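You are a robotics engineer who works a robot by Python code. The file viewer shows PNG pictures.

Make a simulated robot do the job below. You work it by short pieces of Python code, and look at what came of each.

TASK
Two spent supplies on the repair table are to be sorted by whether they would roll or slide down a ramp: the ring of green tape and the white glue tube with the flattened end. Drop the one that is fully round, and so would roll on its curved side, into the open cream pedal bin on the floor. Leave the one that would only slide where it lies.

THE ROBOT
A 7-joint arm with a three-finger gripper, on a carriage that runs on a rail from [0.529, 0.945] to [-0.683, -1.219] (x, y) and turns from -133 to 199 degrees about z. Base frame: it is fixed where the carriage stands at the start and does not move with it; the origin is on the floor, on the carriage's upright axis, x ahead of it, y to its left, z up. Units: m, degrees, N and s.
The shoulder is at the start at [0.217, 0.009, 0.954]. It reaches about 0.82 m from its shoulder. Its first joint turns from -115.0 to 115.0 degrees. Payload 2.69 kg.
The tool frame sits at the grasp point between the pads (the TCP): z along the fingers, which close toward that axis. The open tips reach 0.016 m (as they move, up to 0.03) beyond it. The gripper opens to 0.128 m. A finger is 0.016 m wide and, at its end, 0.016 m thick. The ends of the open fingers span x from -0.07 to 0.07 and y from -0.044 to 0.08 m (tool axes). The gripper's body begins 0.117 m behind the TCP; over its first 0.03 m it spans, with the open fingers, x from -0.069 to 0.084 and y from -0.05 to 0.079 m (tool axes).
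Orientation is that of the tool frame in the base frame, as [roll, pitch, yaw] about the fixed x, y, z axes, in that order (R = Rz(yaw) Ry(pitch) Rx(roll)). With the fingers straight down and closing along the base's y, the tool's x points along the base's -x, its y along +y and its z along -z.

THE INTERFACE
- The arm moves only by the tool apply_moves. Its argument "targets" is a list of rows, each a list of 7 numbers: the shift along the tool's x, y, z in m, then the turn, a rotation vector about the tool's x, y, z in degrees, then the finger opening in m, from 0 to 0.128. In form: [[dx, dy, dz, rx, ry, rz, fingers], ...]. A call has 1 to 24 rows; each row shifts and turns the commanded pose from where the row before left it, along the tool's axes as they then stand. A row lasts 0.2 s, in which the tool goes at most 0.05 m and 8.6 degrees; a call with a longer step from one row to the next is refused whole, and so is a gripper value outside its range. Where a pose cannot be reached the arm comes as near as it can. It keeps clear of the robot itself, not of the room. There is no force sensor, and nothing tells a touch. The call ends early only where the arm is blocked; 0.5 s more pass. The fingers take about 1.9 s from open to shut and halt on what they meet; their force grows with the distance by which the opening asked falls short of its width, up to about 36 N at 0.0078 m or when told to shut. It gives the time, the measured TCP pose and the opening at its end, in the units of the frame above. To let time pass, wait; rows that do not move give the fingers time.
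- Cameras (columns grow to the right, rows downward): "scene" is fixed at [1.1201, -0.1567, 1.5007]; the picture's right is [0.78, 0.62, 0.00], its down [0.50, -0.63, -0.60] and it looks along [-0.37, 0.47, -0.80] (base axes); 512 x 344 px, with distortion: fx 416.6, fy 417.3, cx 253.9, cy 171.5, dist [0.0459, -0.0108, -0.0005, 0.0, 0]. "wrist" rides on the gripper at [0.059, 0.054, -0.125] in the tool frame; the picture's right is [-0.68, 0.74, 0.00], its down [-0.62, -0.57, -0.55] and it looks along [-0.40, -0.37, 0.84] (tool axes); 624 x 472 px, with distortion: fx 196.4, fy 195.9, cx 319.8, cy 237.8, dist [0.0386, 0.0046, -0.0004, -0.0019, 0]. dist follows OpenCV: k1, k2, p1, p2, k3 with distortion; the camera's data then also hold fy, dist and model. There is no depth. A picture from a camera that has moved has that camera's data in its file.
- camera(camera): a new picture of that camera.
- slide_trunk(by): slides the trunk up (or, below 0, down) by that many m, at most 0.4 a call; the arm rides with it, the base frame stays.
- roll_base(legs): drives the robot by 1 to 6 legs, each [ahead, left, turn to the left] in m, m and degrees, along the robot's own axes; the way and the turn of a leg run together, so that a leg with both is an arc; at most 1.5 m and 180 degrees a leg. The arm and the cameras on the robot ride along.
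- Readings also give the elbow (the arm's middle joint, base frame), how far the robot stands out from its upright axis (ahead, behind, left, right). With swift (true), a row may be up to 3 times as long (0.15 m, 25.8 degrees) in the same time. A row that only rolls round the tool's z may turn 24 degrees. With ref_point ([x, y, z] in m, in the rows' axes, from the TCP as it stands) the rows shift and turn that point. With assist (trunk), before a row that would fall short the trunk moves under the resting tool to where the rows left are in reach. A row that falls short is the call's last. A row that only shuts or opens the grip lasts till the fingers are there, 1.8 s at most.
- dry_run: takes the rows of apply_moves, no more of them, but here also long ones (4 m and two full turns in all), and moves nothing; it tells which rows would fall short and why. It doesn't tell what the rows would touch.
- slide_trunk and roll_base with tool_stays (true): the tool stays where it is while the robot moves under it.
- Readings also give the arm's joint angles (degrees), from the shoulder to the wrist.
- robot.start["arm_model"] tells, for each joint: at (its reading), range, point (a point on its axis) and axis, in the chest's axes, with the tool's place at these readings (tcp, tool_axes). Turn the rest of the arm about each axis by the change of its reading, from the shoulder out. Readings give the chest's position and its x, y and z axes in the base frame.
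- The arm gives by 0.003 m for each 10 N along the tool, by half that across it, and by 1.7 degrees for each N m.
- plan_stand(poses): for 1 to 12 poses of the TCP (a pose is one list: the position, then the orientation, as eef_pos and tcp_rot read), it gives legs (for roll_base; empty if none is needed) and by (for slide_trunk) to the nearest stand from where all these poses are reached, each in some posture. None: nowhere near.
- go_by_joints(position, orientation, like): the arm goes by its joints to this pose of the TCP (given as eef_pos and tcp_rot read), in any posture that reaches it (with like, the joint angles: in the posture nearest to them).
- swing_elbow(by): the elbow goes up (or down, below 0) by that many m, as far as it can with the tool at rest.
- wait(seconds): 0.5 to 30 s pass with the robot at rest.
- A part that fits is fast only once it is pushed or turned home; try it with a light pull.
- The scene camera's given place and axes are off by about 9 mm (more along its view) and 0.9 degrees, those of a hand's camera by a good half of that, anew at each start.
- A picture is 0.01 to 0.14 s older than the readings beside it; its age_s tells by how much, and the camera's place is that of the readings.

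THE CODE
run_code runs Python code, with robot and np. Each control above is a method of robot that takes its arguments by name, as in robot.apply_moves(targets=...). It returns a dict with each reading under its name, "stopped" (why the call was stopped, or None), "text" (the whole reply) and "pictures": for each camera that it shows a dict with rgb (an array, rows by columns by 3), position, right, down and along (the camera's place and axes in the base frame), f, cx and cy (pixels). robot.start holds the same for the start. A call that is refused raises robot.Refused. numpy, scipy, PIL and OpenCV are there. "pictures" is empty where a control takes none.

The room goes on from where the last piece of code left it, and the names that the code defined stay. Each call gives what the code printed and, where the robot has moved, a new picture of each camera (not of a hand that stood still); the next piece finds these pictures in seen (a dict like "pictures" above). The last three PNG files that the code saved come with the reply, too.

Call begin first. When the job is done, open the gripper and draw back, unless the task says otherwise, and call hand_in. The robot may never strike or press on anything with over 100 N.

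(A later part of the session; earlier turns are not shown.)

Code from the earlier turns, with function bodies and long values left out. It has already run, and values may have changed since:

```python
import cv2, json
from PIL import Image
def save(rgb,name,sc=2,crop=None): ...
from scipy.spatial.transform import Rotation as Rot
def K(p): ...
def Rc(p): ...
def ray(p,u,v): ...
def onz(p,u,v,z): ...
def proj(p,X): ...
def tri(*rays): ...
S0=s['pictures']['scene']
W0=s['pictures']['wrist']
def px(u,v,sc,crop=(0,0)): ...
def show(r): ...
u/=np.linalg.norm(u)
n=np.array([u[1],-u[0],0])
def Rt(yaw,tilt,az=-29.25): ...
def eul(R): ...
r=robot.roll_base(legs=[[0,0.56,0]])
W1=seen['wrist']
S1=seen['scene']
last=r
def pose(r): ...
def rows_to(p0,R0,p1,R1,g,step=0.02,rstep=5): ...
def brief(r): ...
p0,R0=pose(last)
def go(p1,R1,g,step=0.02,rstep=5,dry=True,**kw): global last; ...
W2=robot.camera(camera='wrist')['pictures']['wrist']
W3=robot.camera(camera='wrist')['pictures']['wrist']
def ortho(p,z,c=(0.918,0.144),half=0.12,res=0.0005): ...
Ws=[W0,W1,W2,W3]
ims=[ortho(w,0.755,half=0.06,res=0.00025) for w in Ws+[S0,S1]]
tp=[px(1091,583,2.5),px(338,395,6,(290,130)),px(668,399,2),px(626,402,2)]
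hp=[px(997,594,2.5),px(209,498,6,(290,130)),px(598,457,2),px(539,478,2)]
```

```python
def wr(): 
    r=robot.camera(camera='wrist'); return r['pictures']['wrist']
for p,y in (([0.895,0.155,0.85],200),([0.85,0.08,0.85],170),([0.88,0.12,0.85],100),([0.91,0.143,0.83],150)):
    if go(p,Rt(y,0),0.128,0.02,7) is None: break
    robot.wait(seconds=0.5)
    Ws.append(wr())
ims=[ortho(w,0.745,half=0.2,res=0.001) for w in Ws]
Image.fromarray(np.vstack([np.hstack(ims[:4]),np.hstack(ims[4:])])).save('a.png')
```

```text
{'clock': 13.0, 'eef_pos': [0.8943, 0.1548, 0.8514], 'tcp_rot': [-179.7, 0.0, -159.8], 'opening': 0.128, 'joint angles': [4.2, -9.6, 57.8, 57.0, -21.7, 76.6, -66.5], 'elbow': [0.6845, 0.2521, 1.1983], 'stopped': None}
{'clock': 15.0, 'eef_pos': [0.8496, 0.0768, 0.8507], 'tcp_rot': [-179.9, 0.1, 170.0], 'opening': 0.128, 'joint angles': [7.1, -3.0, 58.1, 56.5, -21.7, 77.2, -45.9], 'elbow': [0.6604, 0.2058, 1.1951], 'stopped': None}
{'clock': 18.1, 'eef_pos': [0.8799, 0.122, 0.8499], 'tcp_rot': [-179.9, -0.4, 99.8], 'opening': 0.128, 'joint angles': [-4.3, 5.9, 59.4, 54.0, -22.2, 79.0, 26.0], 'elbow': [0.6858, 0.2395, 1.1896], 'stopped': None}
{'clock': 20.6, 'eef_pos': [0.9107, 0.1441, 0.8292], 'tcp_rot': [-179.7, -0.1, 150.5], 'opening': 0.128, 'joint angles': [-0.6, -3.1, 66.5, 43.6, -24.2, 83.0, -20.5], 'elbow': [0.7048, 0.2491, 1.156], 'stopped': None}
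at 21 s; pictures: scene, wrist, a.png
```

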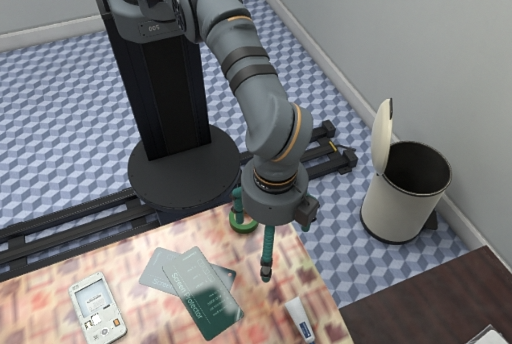

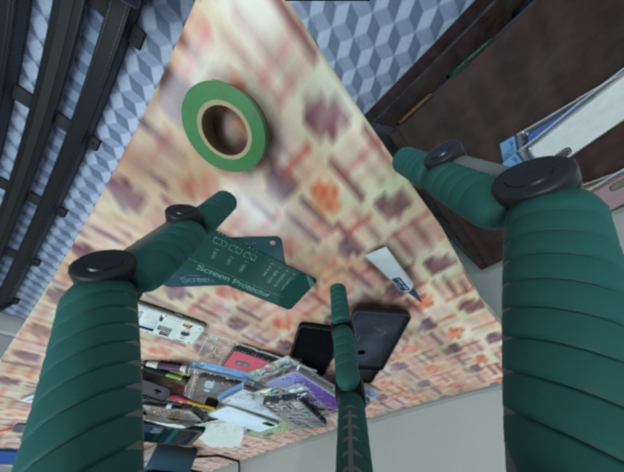

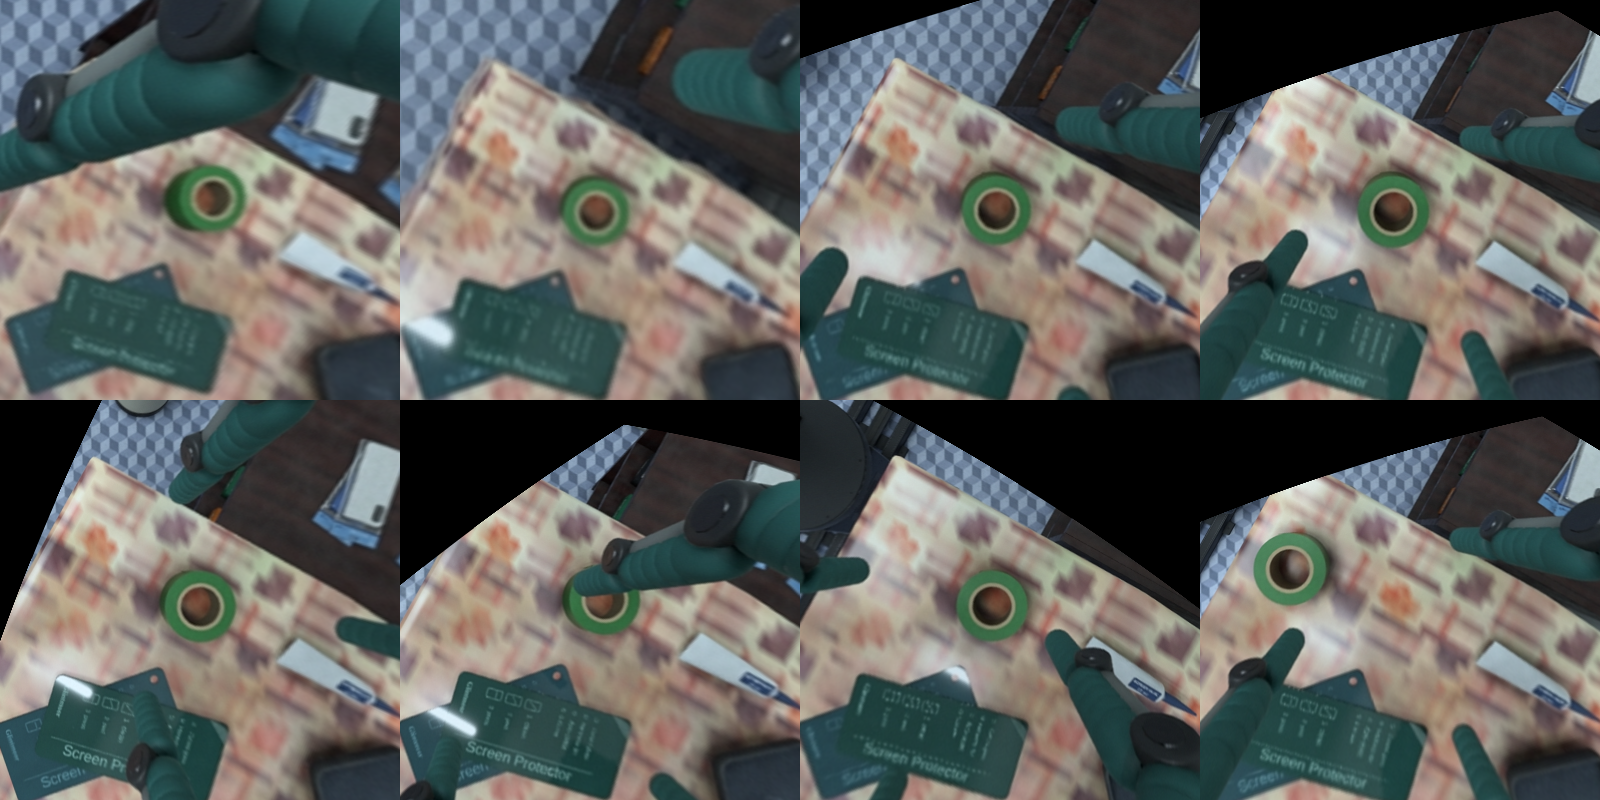

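```python
last=robot.wait(seconds=2); brief(last)
W8=wr()
print(np.abs(W8['rgb'].astype(int)-Ws[-1]['rgb'])[70:180,170:280].mean())
# features on the cloth via ortho template matching
from scipy.optimize import least_squares
c=(0.88,0.10);half=0.2;res=0.001
def gray(a): return cv2.cvtColor(a,cv2.COLOR_RGB2GRAY).astype(np.float32)
z0=0.748
O=[ortho(w,z0,c,half,res) for w in Ws]
def w2o(x,y): return (x-c[0]+half)/res,(c[1]+half-y)/res
def o2w(u_,v_): return np.array([c[0]-half+u_*res,c[1]+half-v_*res,z0])
ref=2
def bad(o):
    o=o.astype(int); 
    return ((o[...,1]>o[...,0]+12)|(o.max(2)<70))
obs=[]
R_=14
for v_ in range(30,380,18):
  for u_ in range(30,380,18):
    T=O[ref][v_-R_:v_+R_+1,u_-R_:u_+R_+1]
    if bad(T).mean()>0.0 or (T[...,2].astype(int)>T[...,0]+5).mean()>0.02: continue
    g=gray(T); gx,gy=np.gradient(cv2.GaussianBlur(g,(0,0),1.5))
    ev=np.linalg.eigvalsh([[np.mean(gx*gx),np.mean(gx*gy)],[np.mean(gx*gy),np.mean(gy*gy)]])
    if ev[0]<1.2: continue
    tr=[(ref,proj(Ws[ref],o2w(u_,v_))[0])]
    for i in range(len(Ws)):
        if i==ref: continue
        M=14
        Ww=O[i][v_-R_-M:v_+R_+M+1,u_-R_-M:u_+R_+M+1]
        m=cv2.matchTemplate(Ww.astype(np.float32),T.astype(np.float32),cv2.TM_CCOEFF_NORMED)
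        _,mx,_,(a,b)=cv2.minMaxLoc(m)
        if mx<0.9 or a in(0,2*M) or b in(0,2*M): continue
        if bad(Ww[b:b+2*R_+1,a:a+2*R_+1]).mean()>0: continue
        da=.5*(m[b,a-1]-m[b,a+1])/(m[b,a-1]-2*mx+m[b,a+1]);db=.5*(m[b-1,a]-m[b+1,a])/(m[b-1,a]-2*mx+m[b+1,a])
        tr.append((i,proj(Ws[i],o2w(u_+a+da-M,v_+b+db-M))[0]))
    if len(tr)>=4: obs.append((o2w(u_,v_),tr))
print(len(obs),np.bincount([i for _,t in obs for i,_ in t]))
def corr(p,x):
    q=dict(p); R=Rc(p); q['position']=p['position']+R@x[:3]; R2=R@Rot.from_rotvec(x[3:6]).as_matrix()
    q['right'],q['down'],q['along']=R2.T; return q
def resid(x):
    C=[corr(corr(w,x[:6]),x[7+6*i:13+6*i]) for i,w in enumerate(Ws)]
    out=[]
    for _,t in obs:
        P=np.array([onz(C[i],*uv,x[6]) for i,uv in t])[:,:2]
        out.append(((P-P.mean(0))/0.0006).ravel())
    out+= [x[:3]/0.004,x[3:6]/0.008]
    for i in range(len(Ws)): out+=[x[7+6*i:10+6*i]/0.0005,x[10+6*i:13+6*i]/0.002]
    return np.concatenate(out)
x0=np.zeros(7+6*len(Ws));x0[6]=z0
sol=least_squares(resid,x0,loss='soft_l1',x_scale=0.001,max_nfev=15)
cal=sol.x[:6];print(sol.x[:7].round(4),np.sqrt(np.mean(sol.fun**2)),np.sqrt(np.diag(np.linalg.inv(sol.jac.T@sol.jac)))[:7].round(4))
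```

```text
{'clock': 23.1, 'eef_pos': [0.9106, 0.1439, 0.8292], 'tcp_rot': [-179.7, -0.1, 150.2], 'opening': 0.128, 'joint angles': [-0.6, -3.1, 66.5, 43.7, -24.1, 82.9, -20.3], 'elbow': [0.7063, 0.2469, 1.1568], 'stopped': None}
0.9950137741046832
71 [49 71 71 50 63 54 35 39]
[-0.0027  0.0041  0.0018  0.0054  0.006   0.005   0.7556] 0.5355906047509695 [0.0007 0.0028 0.0042 0.0015 0.0018 0.0028 0.005 ]
at 23 s; pictures: scene, wrist
```

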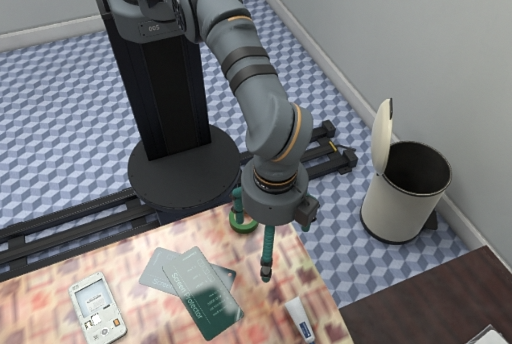

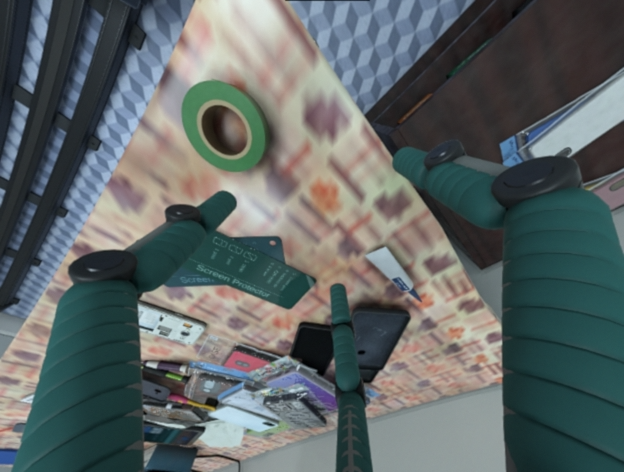

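```python
pT,RT=pose(last)
tips=np.array([[0,0.072,0.008],[0.0624,-0.036,0.008],[-0.0624,-0.036,0.008]])
def sphere_outline(p,X,r=0.008):
    d=X-p['position'];D=np.linalg.norm(d);d/=D
    a=np.cross(d,[0,0,1]);a/=np.linalg.norm(a);b=np.cross(d,a)
    t=np.linspace(0,2*np.pi,40)
    return proj(p,X+r*(np.outer(np.cos(t),a)+np.outer(np.sin(t),b)))
tiles=[]
for t in tips:
    X=pT+RT.apply(t)
    cc=proj(W8,X)[0];print(cc,proj(corr(W8,cal),X)[0]);x0_,y0_=int(cc[0])-25,int(cc[1])-25
    im=cv2.resize(W8['rgb'][y0_:y0_+50,x0_:x0_+50],None,fx=10,fy=10,interpolation=cv2.INTER_CUBIC)
    for pp,col in((W8,(255,0,0)),(corr(W8,cal),(255,255,0))):
        for q in sphere_outline(pp,X): cv2.circle(im,(int((q[0]-x0_+.5)*10),int((q[1]-y0_+.5)*10)),2,col,-1)
    tiles.append(im);print(x0_,y0_)
Image.fromarray(np.hstack(tiles)).save('a.png')
```

```text
[401.44690677 167.10685324] [404.88449747 160.70900684]
376 142
[225.67300269 205.21763242] [226.65991976 200.62679407]
200 180
[335.90351238 291.37834455] [337.86878161 288.74803355]
310 266
at 23 s; pictures: a.png
```

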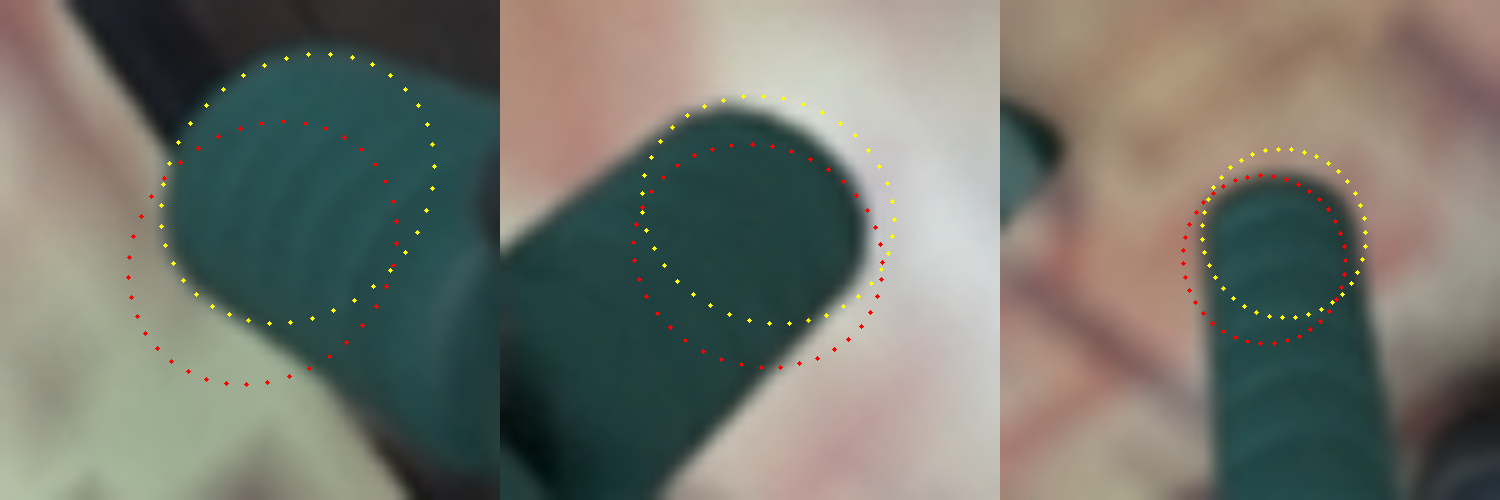

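```python
def ring(p,z,c0):
    half=0.05;res=0.00025
    o=ortho(p,z,c0,half,res).astype(np.float32)
    # inner edge of the green ring, by radial search from the hole
    G=cv2.GaussianBlur(o[...,1]-o[...,0],(0,0),1.5)
    cc=np.array([half/res,half/res])
    m=(G>25).astype(np.uint8); nl,lab,st,cen=cv2.connectedComponentsWithStats(1-m)
    k=[i for i in range(1,nl) if 8000<st[i,4]<40000]
    k=min(k,key=lambda i:np.linalg.norm(cen[i]-cc))
    return np.array([c0[0]-half+cen[k][0]*res,c0[1]+half-cen[k][1]*res]),2*np.sqrt(st[k,4]/np.pi)*res
C=[corr(corr(w,cal),sol.x[7+6*i:13+6*i]) for i,w in enumerate(Ws)]
for z in (0.768,0.773,0.778):
    out=[]
    for i in (0,1,2,3,4,6):
        try: out.append(ring(C[i],z,(0.91,0.138)))
        except Exception as e: print(i,e)
    print(z,[(a.round(4).tolist(),round(b,4)) for a,b in out])
tc,d=ring(corr(W8,cal),0.774,(0.812,0.175));print(tc,d)
go([tc[0]+0.05,tc[1]-0.02,0.86],Rt(150,0),0.128,0.02)
go([tc[0],tc[1],0.85],Rt(150,0),0.128,0.02)
last=robot.apply_moves(targets=[[0,0,0,0,0,0,0.062]]);brief(last)
W9=wr();p9=pose(last)
last=robot.apply_moves(targets=[[0,0,0,0,0,0,0.092]]);brief(last)
W10=wr();p10=pose(last)
save(W9['rgb'],'a.png',5,(200,120,440,330));save(W10['rgb'],'b.png',5,(200,120,440,330))
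```

```text
0.768 [([0.9143, 0.1422], np.float64(0.0415)), ([0.9099, 0.1396], np.float64(0.0414)), ([0.9095, 0.1391], np.float64(0.0422)), ([0.9086, 0.1386], np.float64(0.0426)), ([0.911, 0.1401], np.float64(0.0424)), ([0.9076, 0.14], np.float64(0.0425))]
0.773 [([0.9096, 0.1417], np.float64(0.041)), ([0.9086, 0.1412], np.float64(0.041)), ([0.9085, 0.1409], np.float64(0.0414)), ([0.9082, 0.1406], np.float64(0.0415)), ([0.9089, 0.1411], np.float64(0.0414)), ([0.9078, 0.1411], np.float64(0.0415))]
0.778 [([0.9049, 0.1413], np.float64(0.0405)), ([0.9073, 0.1428], np.float64(0.0406)), ([0.9075, 0.1427], np.float64(0.0407)), ([0.9078, 0.1427], np.float64(0.0405)), ([0.9068, 0.1421], np.float64(0.0403)), ([0.9081, 0.1423], np.float64(0.0405))]
[0.81786031 0.17802847] 0.04117521136905572
{'clock': 24.2, 'eef_pos': [0.8676, 0.1564, 0.8598], 'tcp_rot': [179.8, 0.3, 150.3], 'opening': 0.128, 'joint angles': [1.5, -4.7, 50.4, 70.7, -18.7, 68.7, -16.0], 'elbow': [0.6677, 0.2527, 1.232], 'stopped': None}
{'clock': 25.2, 'eef_pos': [0.8183, 0.1794, 0.8501], 'tcp_rot': [-179.9, 0.0, 149.8], 'opening': 0.128, 'joint angles': [2.0, -5.4, 41.7, 92.0, -14.6, 54.0, -10.4], 'elbow': [0.6481, 0.2677, 1.269], 'stopped': None}
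{'clock': 26.4, 'eef_pos': [0.8184, 0.1796, 0.8499], 'tcp_rot': [-179.9, 0.0, 149.8], 'opening': 0.0618, 'joint angles': [1.9, -5.4, 41.8, 91.9, -14.6, 54.1, -10.4], 'elbow': [0.6481, 0.2677, 1.269], 'stopped': None}
{'clock': 27.1, 'eef_pos': [0.8184, 0.1796, 0.8499], 'tcp_rot': [-179.9, 0.0, 149.8], 'opening': 0.0921, 'joint angles': [1.9, -5.4, 41.8, 91.9, -14.6, 54.1, -10.4], 'elbow': [0.6481, 0.2677, 1.269], 'stopped': None}
at 27 s; pictures: scene, wrist, a.png, b.png
```

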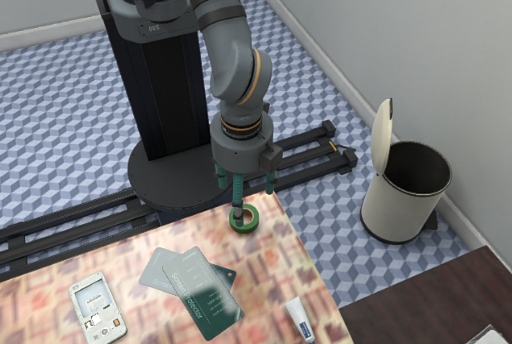

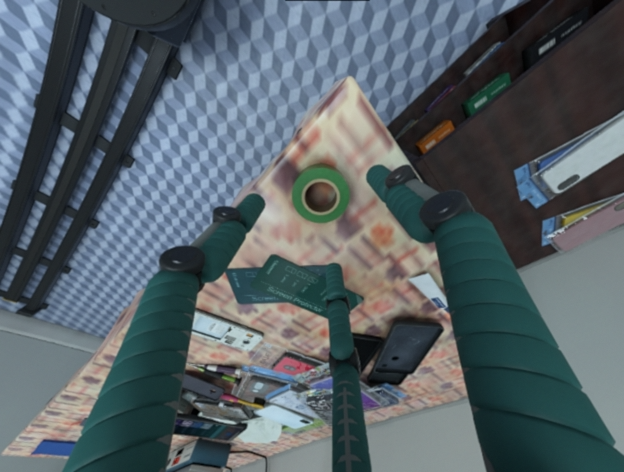

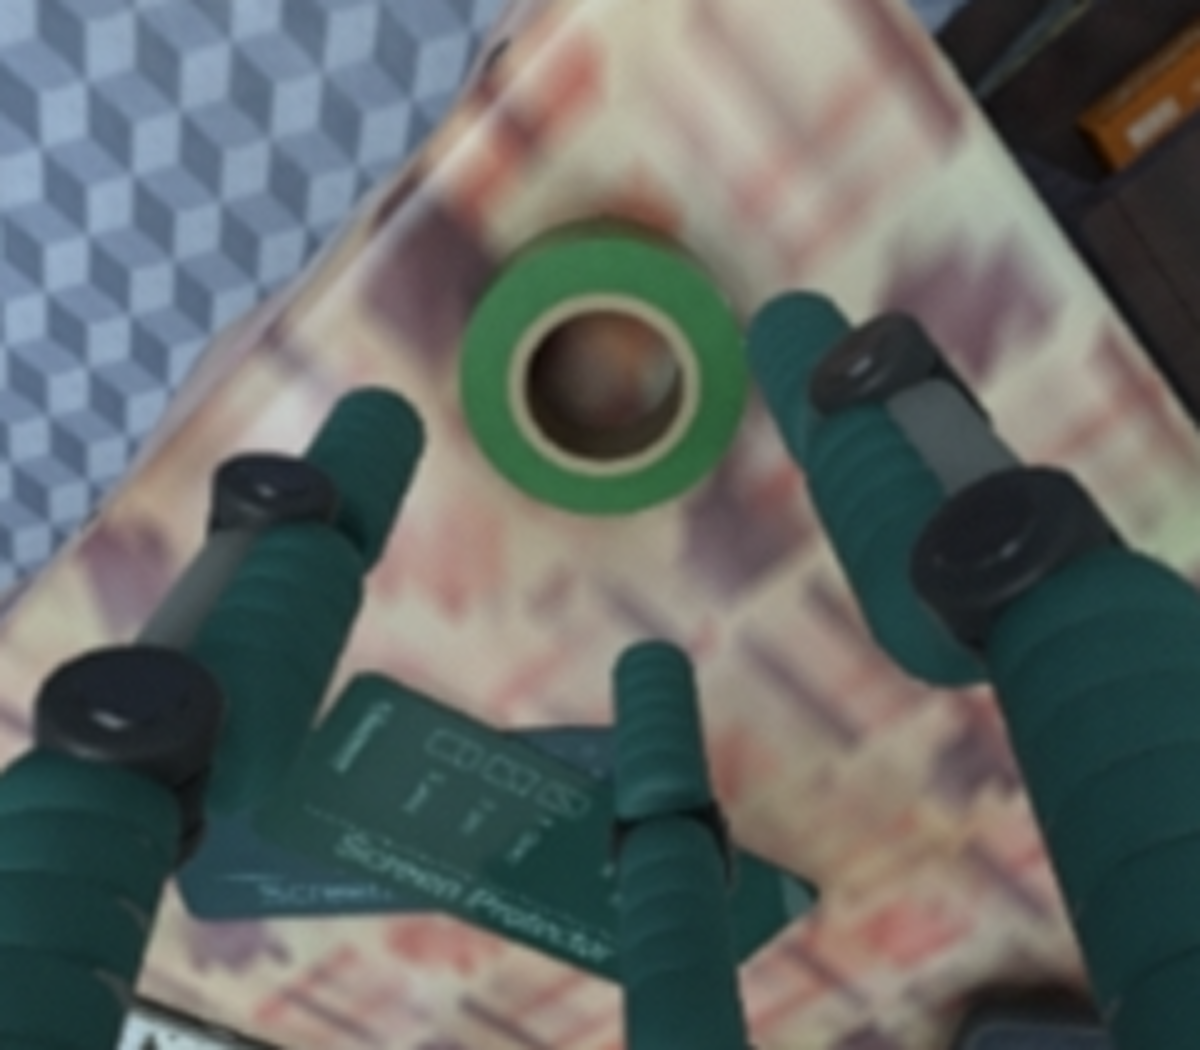

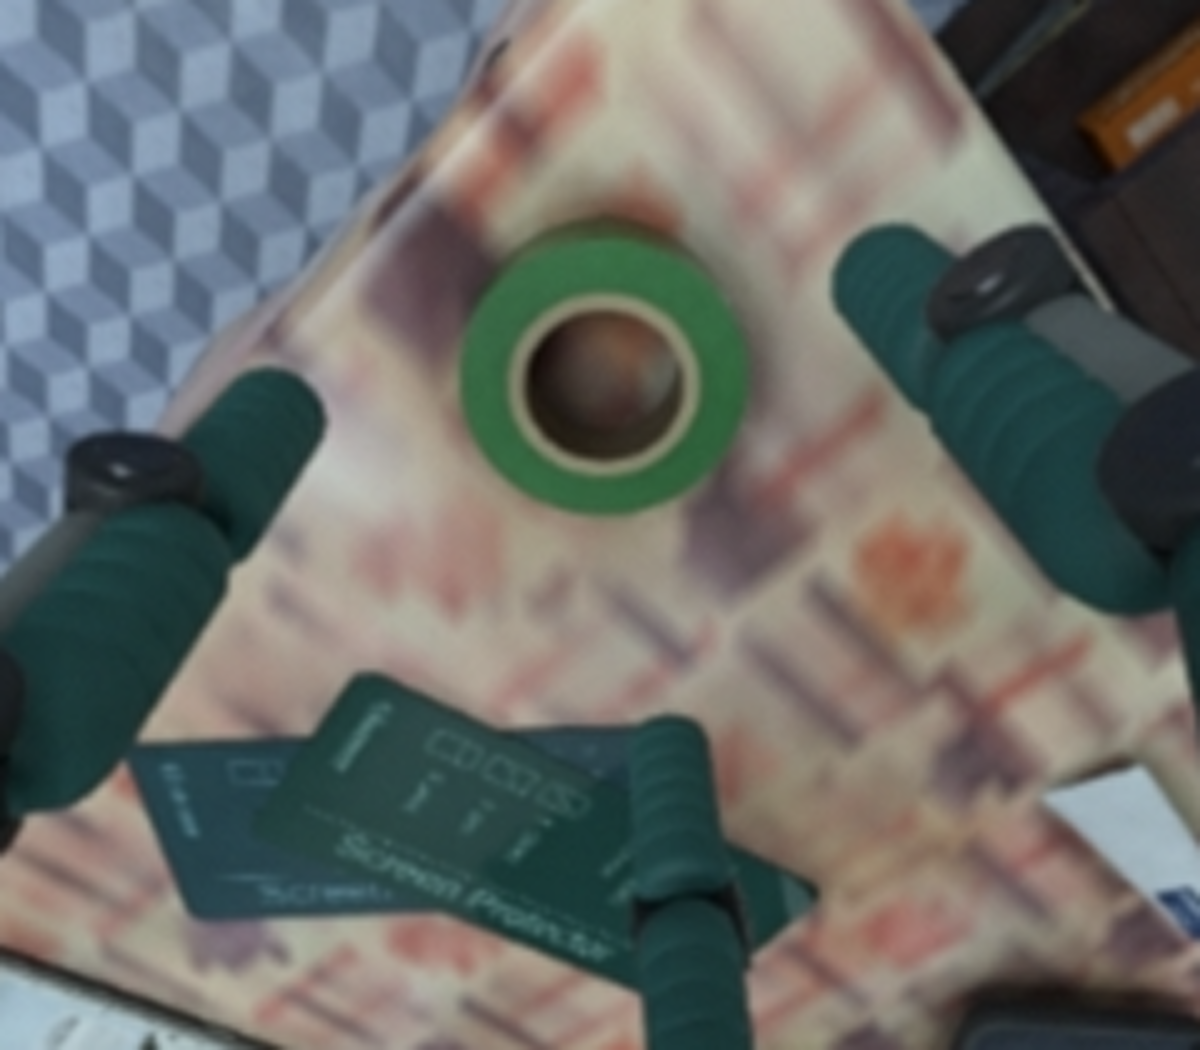

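```python
for W,(pT,RT),rr,pts in ((W9,p9,0.039,[(803,345),(372,440),(654,680)]),(W10,p10,0.054,[(892,285),(268,423),(668,754)])):
    Cc=corr(W,cal)
    for t,a in zip(tips,pts):
        b=pT+RT.apply([t[0]*rr/0.072,t[1]*rr/0.072,0])
        X,e=tri(ray(Cc,*px(*a,5,(200,120))),(b,RT.apply([0,0,1.])))
        print(rr,RT.inv().apply(X-pT).round(4),e)
print(ring(corr(W10,cal),0.774,(0.818,0.178)))
go([tc[0],tc[1],0.81],Rt(150,0),0.092,0.01)
W11=wr();print(ring(corr(W11,cal),0.774,(0.818,0.178)))
save(W11['rgb'],'a.png',5,(200,120,440,330))
```

```text
0.039 [-0.0001  0.0395  0.0206] [0.0005, 0.0005]
0.039 [ 0.0339 -0.0195  0.0202] [0.0001, 0.0001]
0.039 [-0.0339 -0.0193  0.0216] [0.0002, 0.0002]
0.054 [0.     0.0543 0.0161] [0.0003, 0.0003]
0.054 [ 0.0469 -0.027   0.0162] [0.0001, 0.0001]
0.054 [-0.0468 -0.027   0.0171] [0.0, 0.0]
(array([0.81859632, 0.17784912]), np.float64(0.04125726743699613))
{'clock': 28.5, 'eef_pos': [0.8173, 0.1776, 0.8099], 'tcp_rot': [-179.9, 0.0, 149.8], 'opening': 0.0921, 'joint angles': [2.0, -5.1, 46.7, 93.3, -12.5, 46.6, -8.6], 'elbow': [0.6607, 0.2598, 1.247], 'stopped': None}
(array([0.81908958, 0.17964409]), np.float64(0.041091054881347566))
at 29 s; pictures: scene, wrist, a.png
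```

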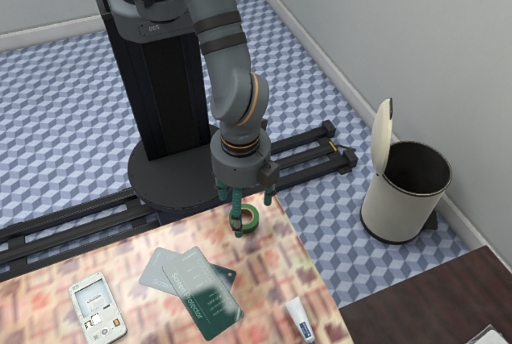

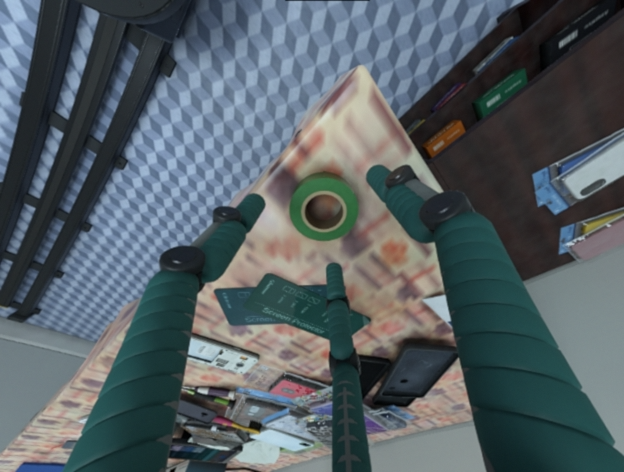

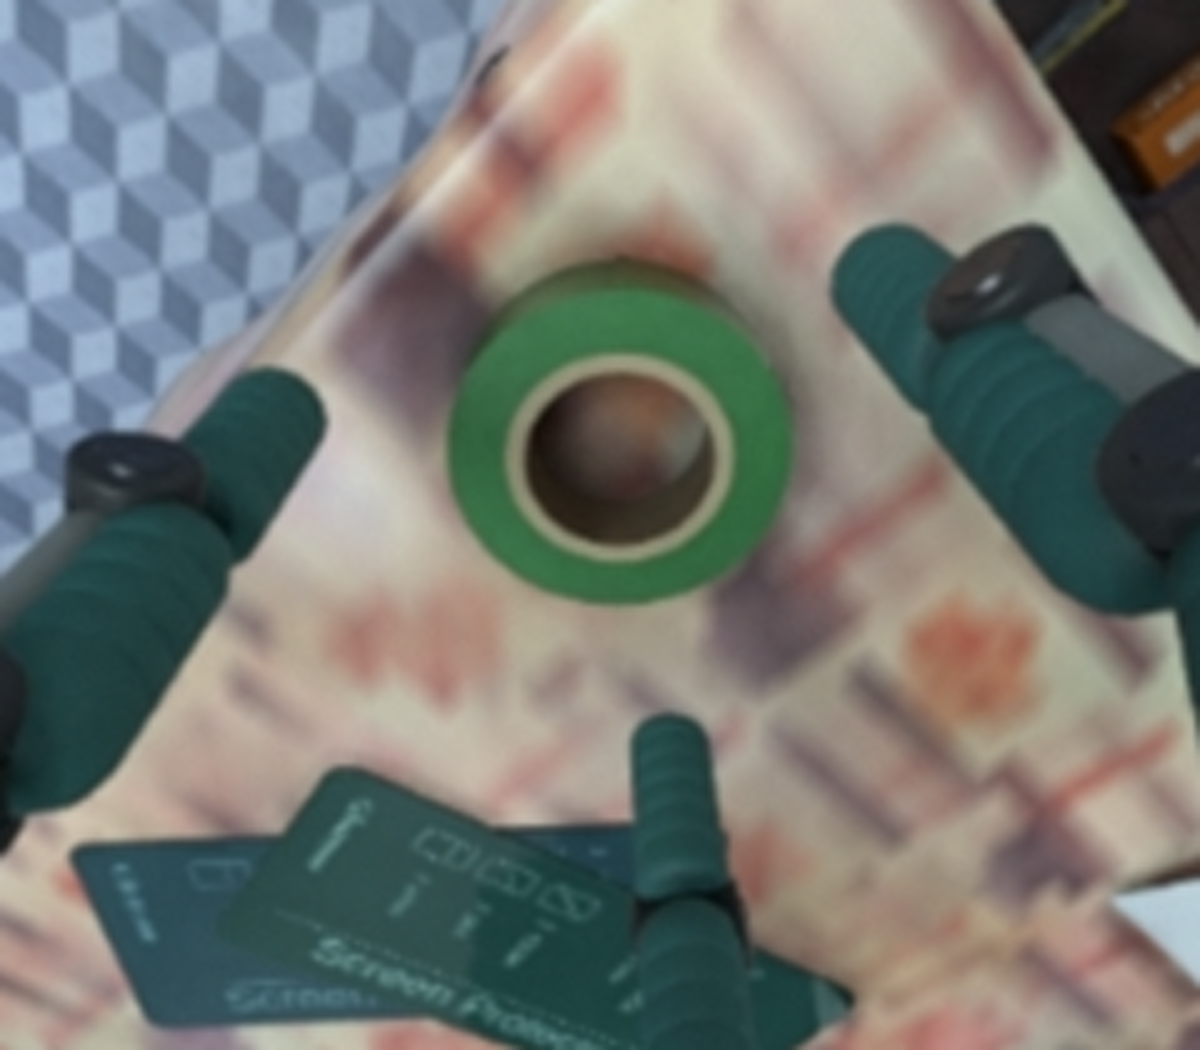

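```python
go([0.8188,0.179,0.787],Rt(150,0),0.092,0.006)
W12=wr();rc=ring(corr(W12,cal),0.774,(0.818,0.178));print(rc)
if np.linalg.norm(rc[0]-np.array(last['eef_pos'][:2]))<0.005:
    last=robot.apply_moves(targets=[[0,0,0,0,0,0,g] for g in (0.085,0.078,0.072,0.067,0.062,0.057,0.053,0.053,0.053)]);brief(last)
save(wr()['rgb'],'a.png',5,(200,120,440,330))
```

```text
{'clock': 29.7, 'eef_pos': [0.8194, 0.1806, 0.7861], 'tcp_rot': [-179.8, 0.0, 150.4], 'opening': 0.0921, 'joint angles': [1.8, -5.1, 50.0, 93.0, -11.5, 43.1, -7.9], 'elbow': [0.6716, 0.2557, 1.235], 'stopped': None}
(array([0.81942624, 0.17796003]), np.float64(0.04201886910888894))
{'clock': 32.2, 'eef_pos': [0.8193, 0.1805, 0.7862], 'tcp_rot': [-179.8, 0.0, 150.4], 'opening': 0.0596, 'joint angles': [1.8, -5.1, 50.0, 93.1, -11.5, 43.0, -7.9], 'elbow': [0.6716, 0.2557, 1.235], 'stopped': None}
at 32 s; pictures: scene, wrist, a.png
```

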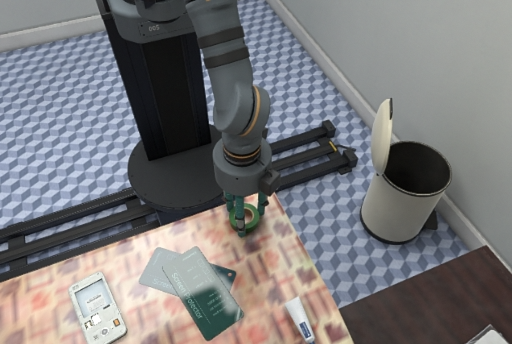

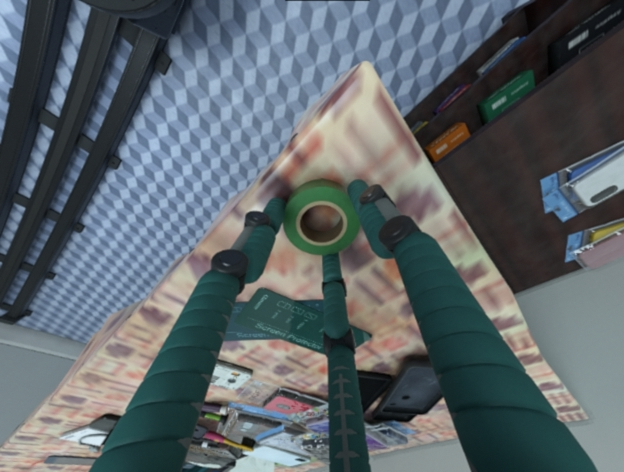

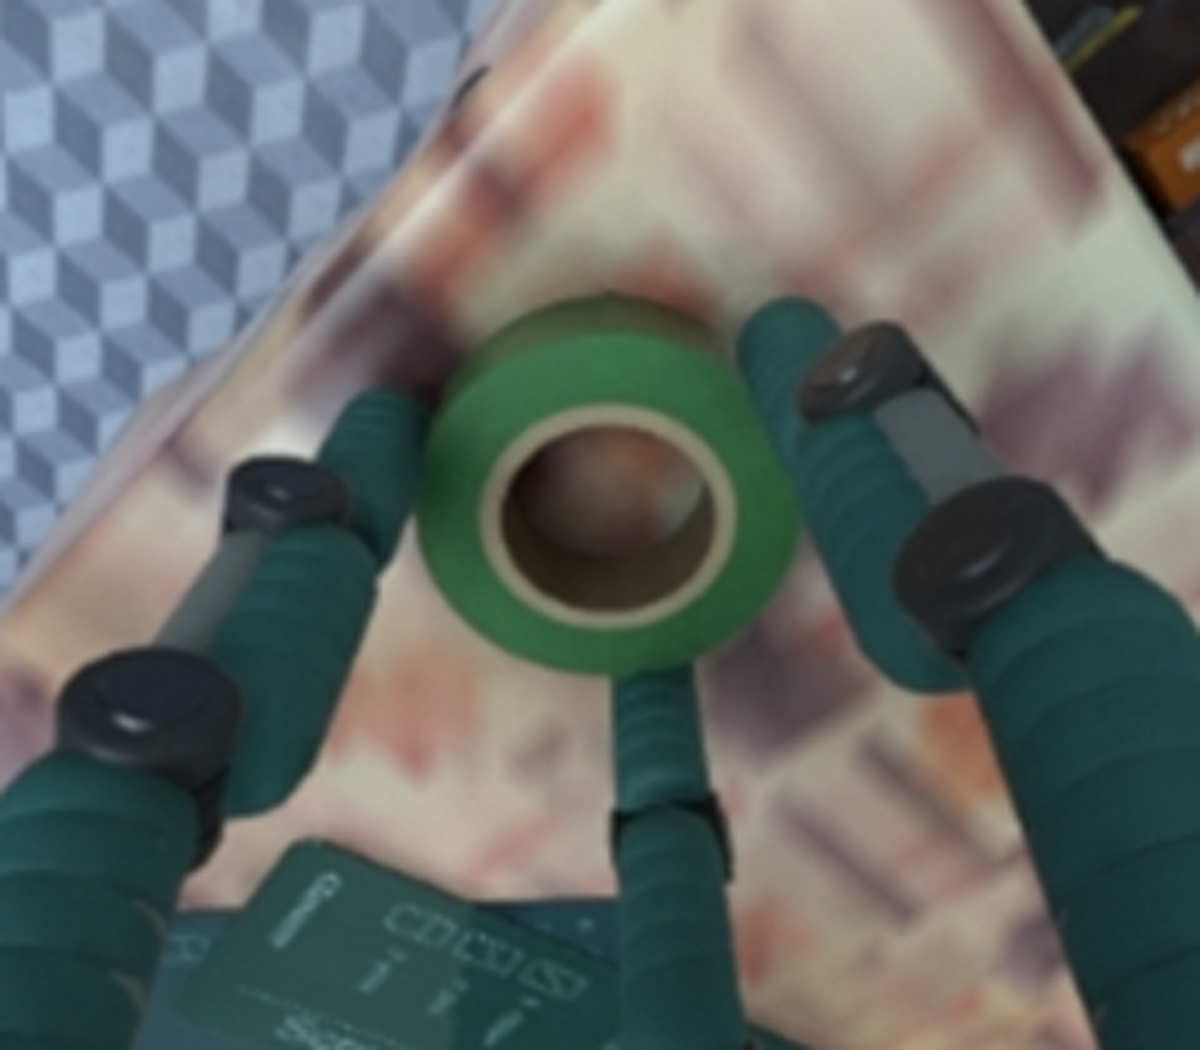

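```python
G=0.053
go([0.819,0.180,0.82],Rt(150,0),G,0.008)
go([0.819,0.180,0.92],Rt(150,0),G,0.015)
save(wr()['rgb'],'a.png',5,(200,120,440,330))
save(S0['rgb'],'b.png',6,(340,85,480,255))
```

```text
{'clock': 33.6, 'eef_pos': [0.8191, 0.1775, 0.8217], 'tcp_rot': [179.8, 0.0, 150.0], 'opening': 0.0596, 'joint angles': [2.2, -5.2, 45.3, 92.6, -12.6, 49.1, -9.9], 'elbow': [0.6558, 0.2604, 1.2499], 'stopped': None}
{'clock': 35.4, 'eef_pos': [0.8172, 0.1804, 0.9201], 'tcp_rot': [179.8, -0.1, 150.0], 'opening': 0.0596, 'joint angles': [2.4, -5.7, 34.5, 86.6, -18.9, 69.4, -15.9], 'elbow': [0.6232, 0.2768, 1.2884], 'stopped': None}
at 35 s; pictures: scene, wrist, a.png, b.png
```

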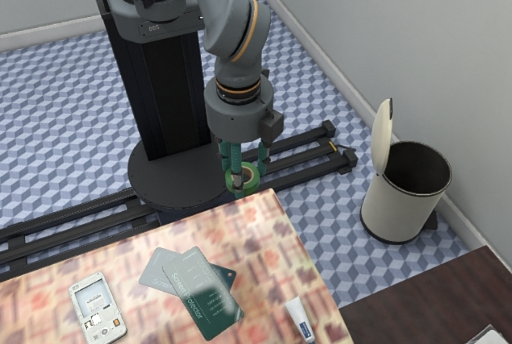

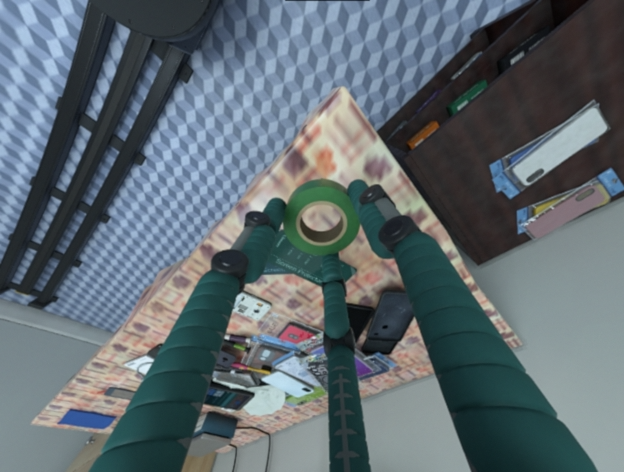

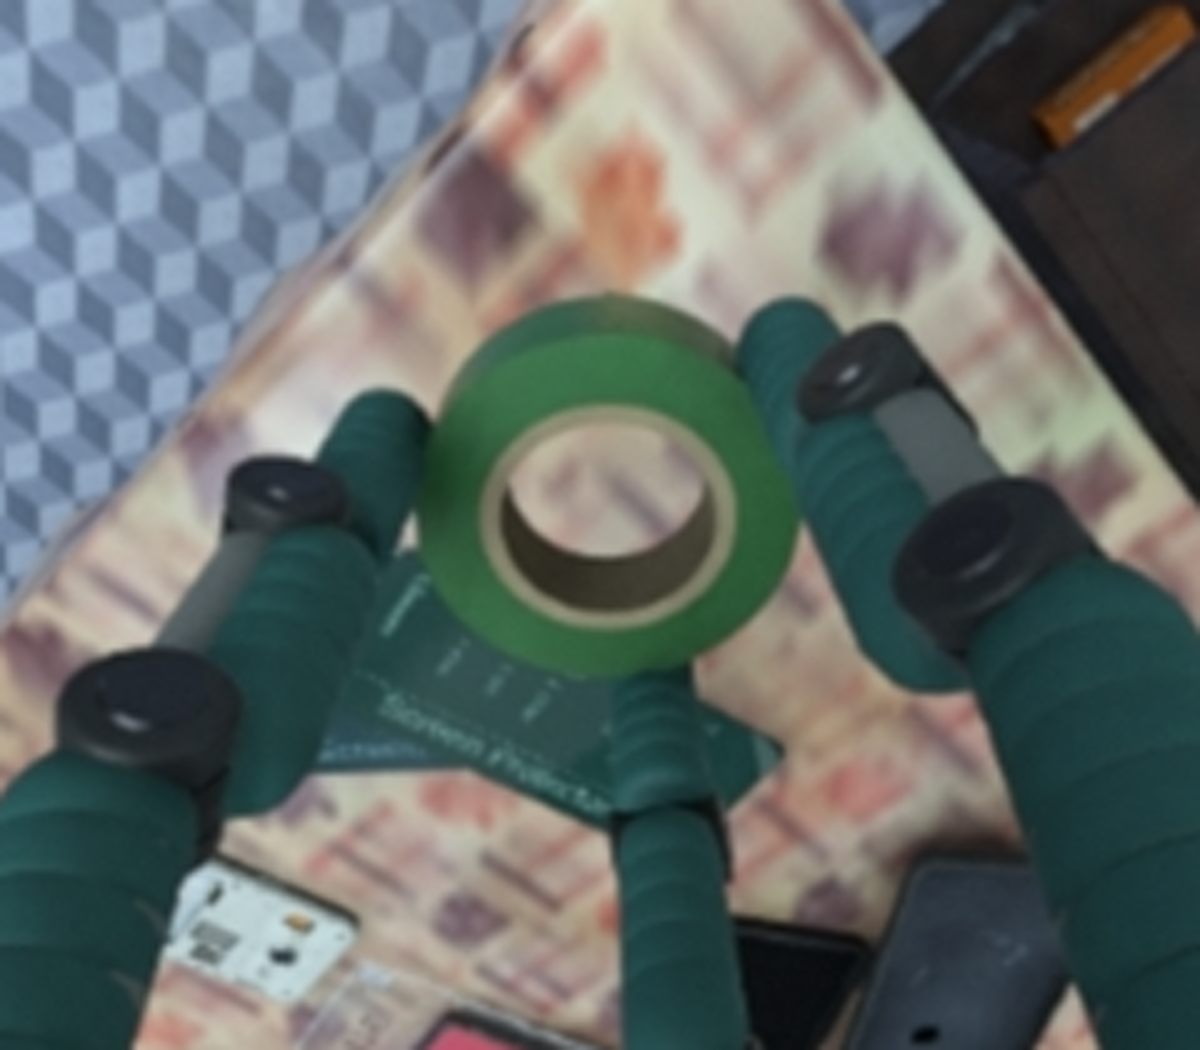

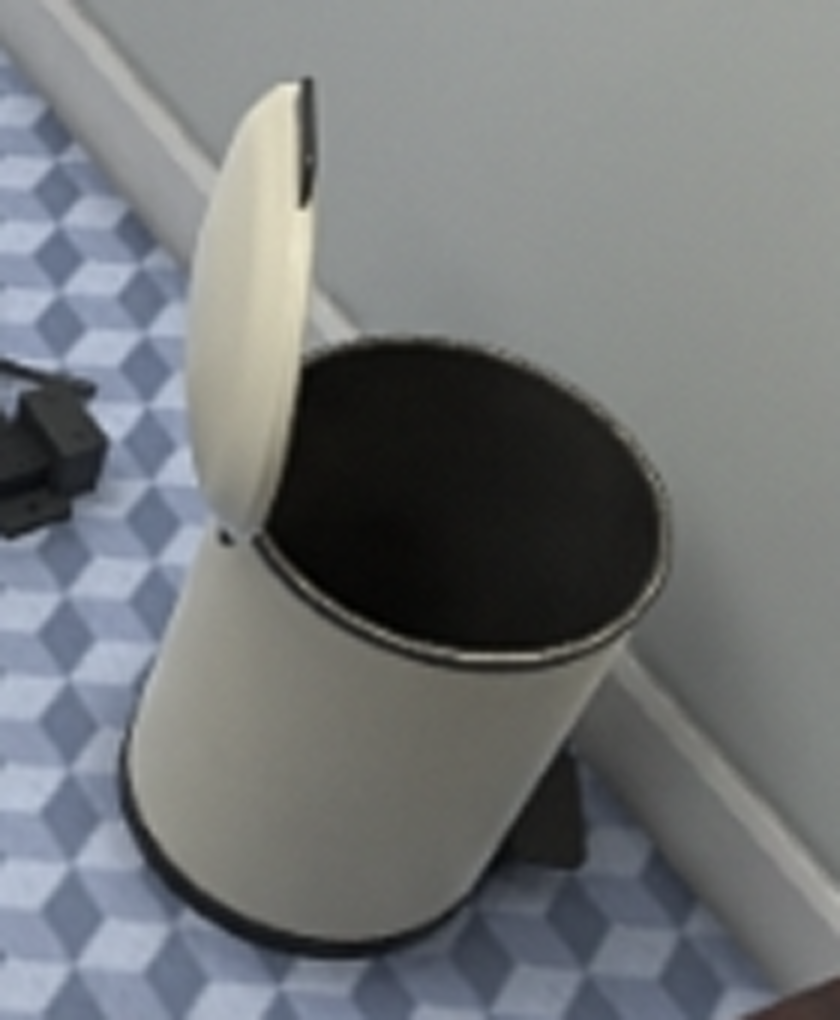

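```python
for a in [(800,10),(1110,385),(1400,745)]:
    X=onz(S0,*px(*a,3),0);print('wall foot',X.round(3),X@u,X@n)
X,e=tri(ray(S0,*px(1457,738,3)),ray(corr(W1,cal),533,24),ray(corr(W0,cal),*px(1497,423,2.5)));print('side table corner',X,e,X@u,X@n)
X=onz(S0,*px(1020,925,3),X[2]);print(X,X@u,X@n)
b=np.array([1.015,0.88,0]);print(b@u,b@n)
print(last['robot x, y, heading'])
```

```text
wall foot [-0.345  1.823  0.   ] 1.4217738420110877 -1.191436862179321
wall foot [0.701 1.279 0.   ] 1.4585088043683208 -0.012963866731722146
wall foot [1.308 0.946 0.   ] 1.4646726607330698 0.6783800695816099
side table corner [1.28455853 0.63738057 0.48454152] [0.0075, 0.0033, 0.0084] 1.1838035610089066 0.809292127503437
[1.06947924 0.24386609 0.48454152] 0.7353715989111891 0.8139318897028418
1.2637633558202903 0.45555151243941494
[0.2707, 0.4794, -30.0]
at 35 s; pictures: none, as the robot has not moved
```

```python
last=robot.roll_base(legs=[[0,0.35,0]]);brief(last);print(last['robot x, y, heading'])
Wb0=wr()
last=robot.roll_base(legs=[[0,0,25]]);brief(last);print(last['robot x, y, heading'])
robot.wait(seconds=0.5)
Wb1=wr()
save(Wb0['rgb'],'a.png',2);save(Wb1['rgb'],'b.png',2)
```

```text
{'clock': 38.0, 'eef_pos': [0.9888, 0.4855, 0.9204], 'tcp_rot': [179.9, -0.4, 150.2], 'opening': 0.0596, 'joint angles': [2.3, -5.6, 34.6, 86.5, -18.9, 69.4, -15.8], 'elbow': [0.7955, 0.5829, 1.2899], 'stopped': None}
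[0.4351, 0.7795, -29.5]
{'clock': 39.8, 'eef_pos': [1.0614, 0.7528, 0.9198], 'tcp_rot': [179.7, -0.3, 175.9], 'opening': 0.0596, 'joint angles': [2.4, -5.6, 34.6, 86.5, -18.8, 69.3, -15.9], 'elbow': [0.845, 0.7562, 1.2904], 'stopped': None}
[0.4325, 0.7788, -4.1]
at 40 s; pictures: scene, wrist, a.png, b.png
```

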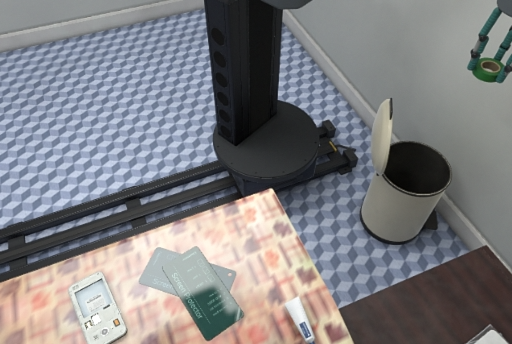

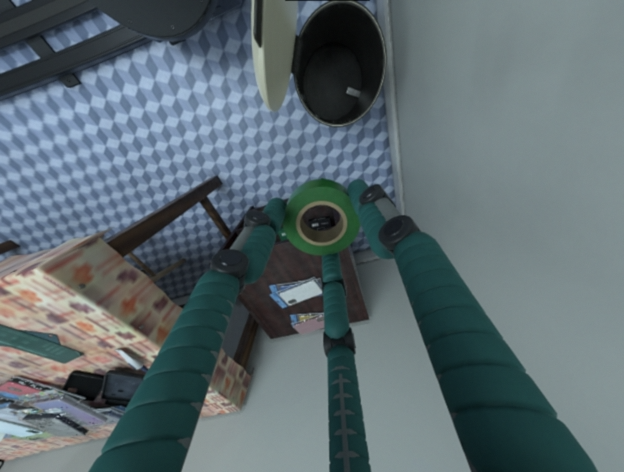

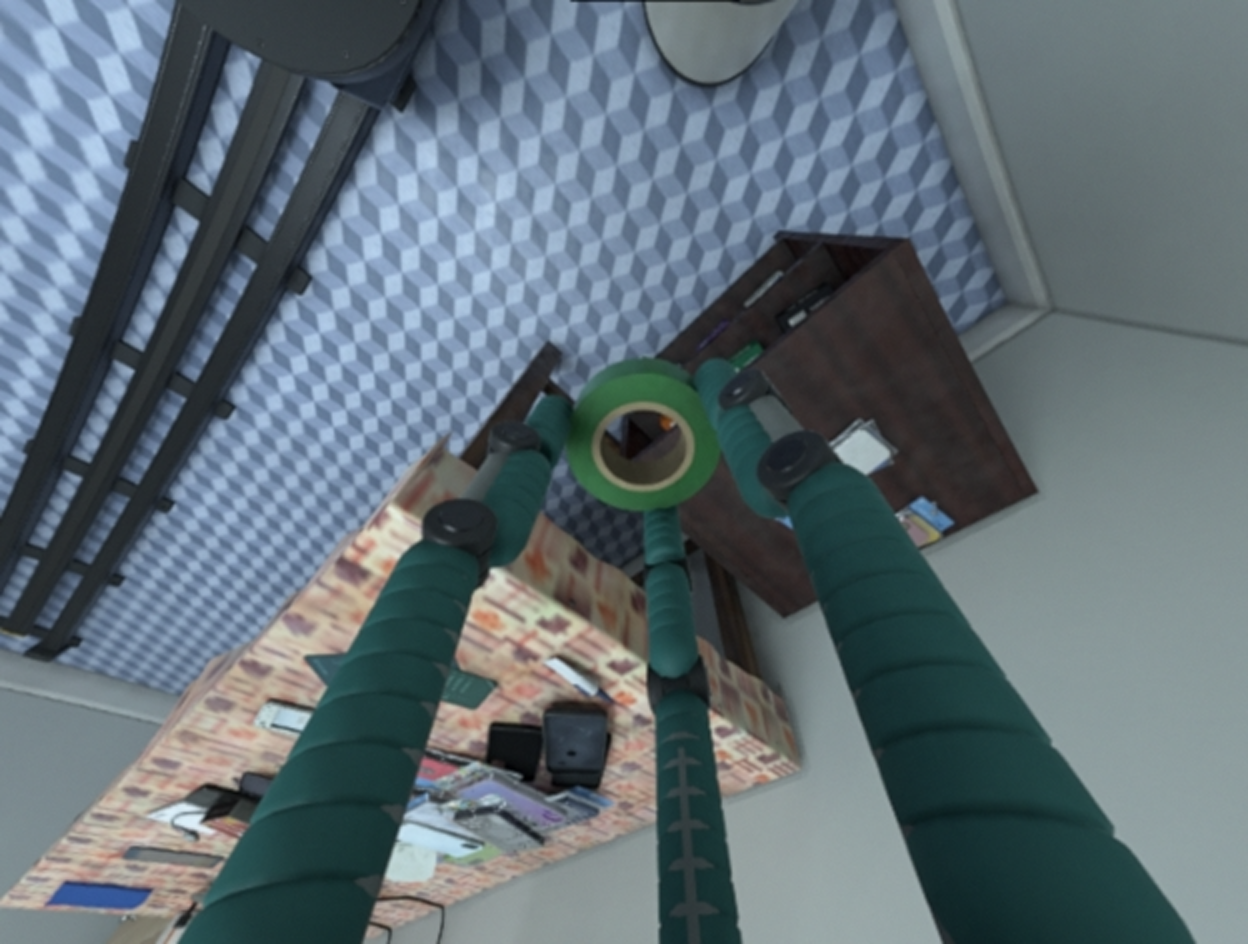

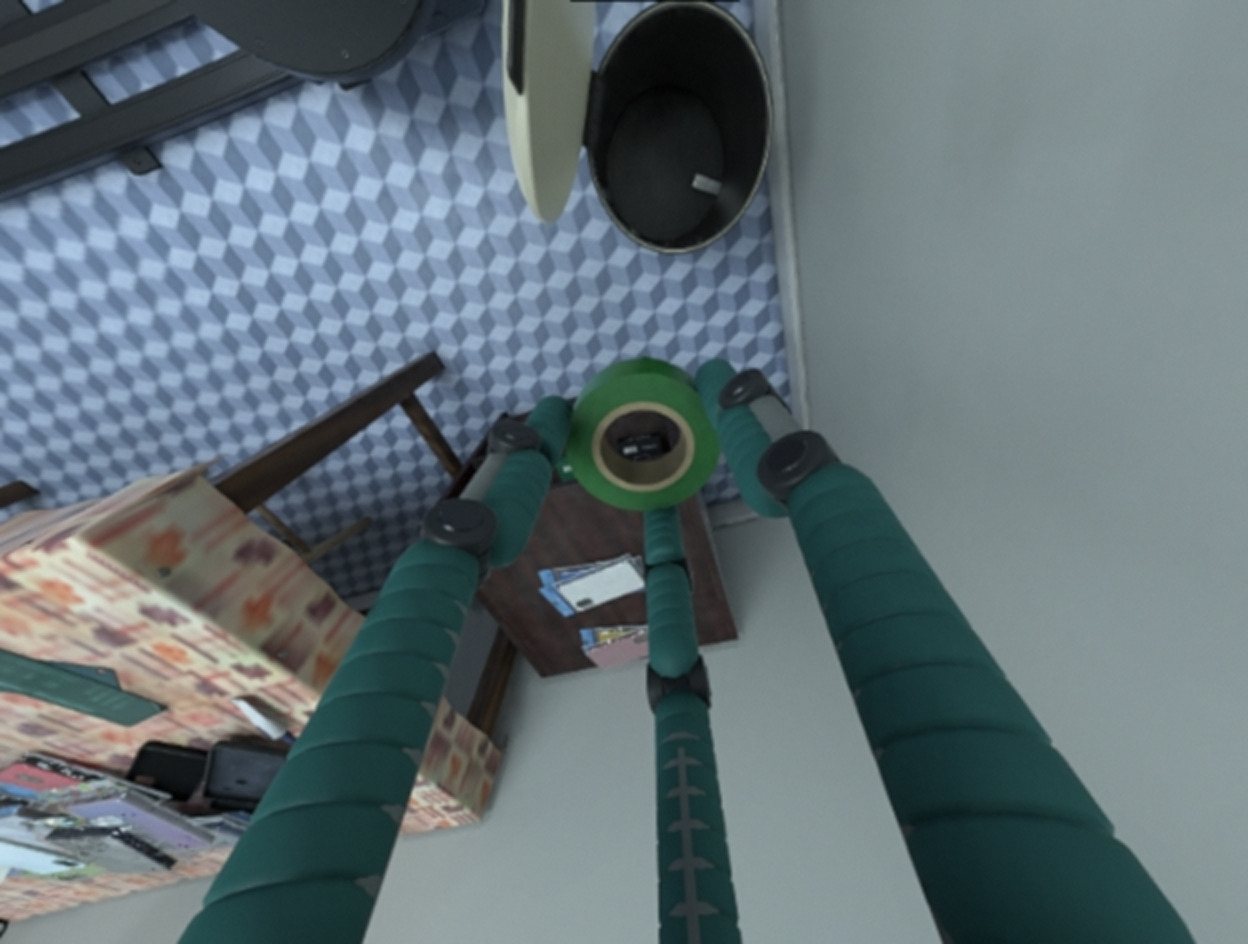

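```python
Cb1=corr(Wb1,cal)
rimW=[px(*a,2) for a in [(675,251),(735,222),(765,165),(772,110),(755,45),(700,3),(640,14),(605,55),(592,175),(625,232)]]
rimS=[px(*a,6,(340,85)) for a in [(258,538),(320,598),(400,640),(490,658),(580,648),(640,605),(667,535),(640,445),(560,380),(480,348),(400,340),(330,352)]]
def f(x):
    out=[]
    for p,pts in((Cb1,rimW),(S0,rimS)):
        for a in pts: out.append(np.linalg.norm(onz(p,*a,x[2])[:2]-x[:2])-x[3])
    return out
so=least_squares(f,[1.01,0.88,0.35,0.11]);print(so.x,np.round(so.fun,3))
for z in (0.33,0.35,0.37):
  for p,pts in((Cb1,rimW),(S0,rimS)):
    P=np.array([onz(p,*a,z)[:2] for a in pts]); q=least_squares(lambda x:np.linalg.norm(P-x[:2],axis=1)-x[2],[1,0.9,0.1]);print(z,q.x.round(4))
print('lid tab end',tri(ray(Cb1,*px(518,90,2)),ray(S0,*px(305,205,6,(340,85)))))
for a in[(770,20),(790,250),(800,400)]:
    X=onz(Cb1,*px(a[0]-15,a[1],2),0);print(X,X@u)
print('hinge',[onz(Cb1,*px(*a,2),so.x[2]).round(3) for a in [(597,72),(587,145)]])
```

```text
[0.99837586 0.91289859 0.31289493 0.12484953] [-0.001 -0.002 -0.002  0.001  0.004  0.004  0.008  0.01   0.008  0.003
 -0.004 -0.006 -0.005 -0.002  0.002  0.003  0.004  0.005 -0.002 -0.006
 -0.01  -0.011]
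0.33 [0.993  0.9099 0.1253]
0.33 [1.0074 0.8985 0.1192]
0.35 [0.9934 0.9071 0.1218]
0.35 [1.0094 0.8804 0.1171]
0.37 [0.9938 0.9043 0.1183]
0.37 [1.0113 0.8624 0.1151]
lid tab end (array([0.88338485, 0.80419231, 0.57474788]), [0.0087, 0.0087])
[0.96946548 1.15778873 0.        ] 1.4838774954373286
[1.2784298  0.98274822 0.        ] 1.4821345961056087
[1.5975977  0.78588534 0.        ] 1.4663381432796225
hinge [array([0.865, 0.887, 0.313]), array([0.899, 0.823, 0.313])]
at 40 s; pictures: none, as the robot has not moved
```

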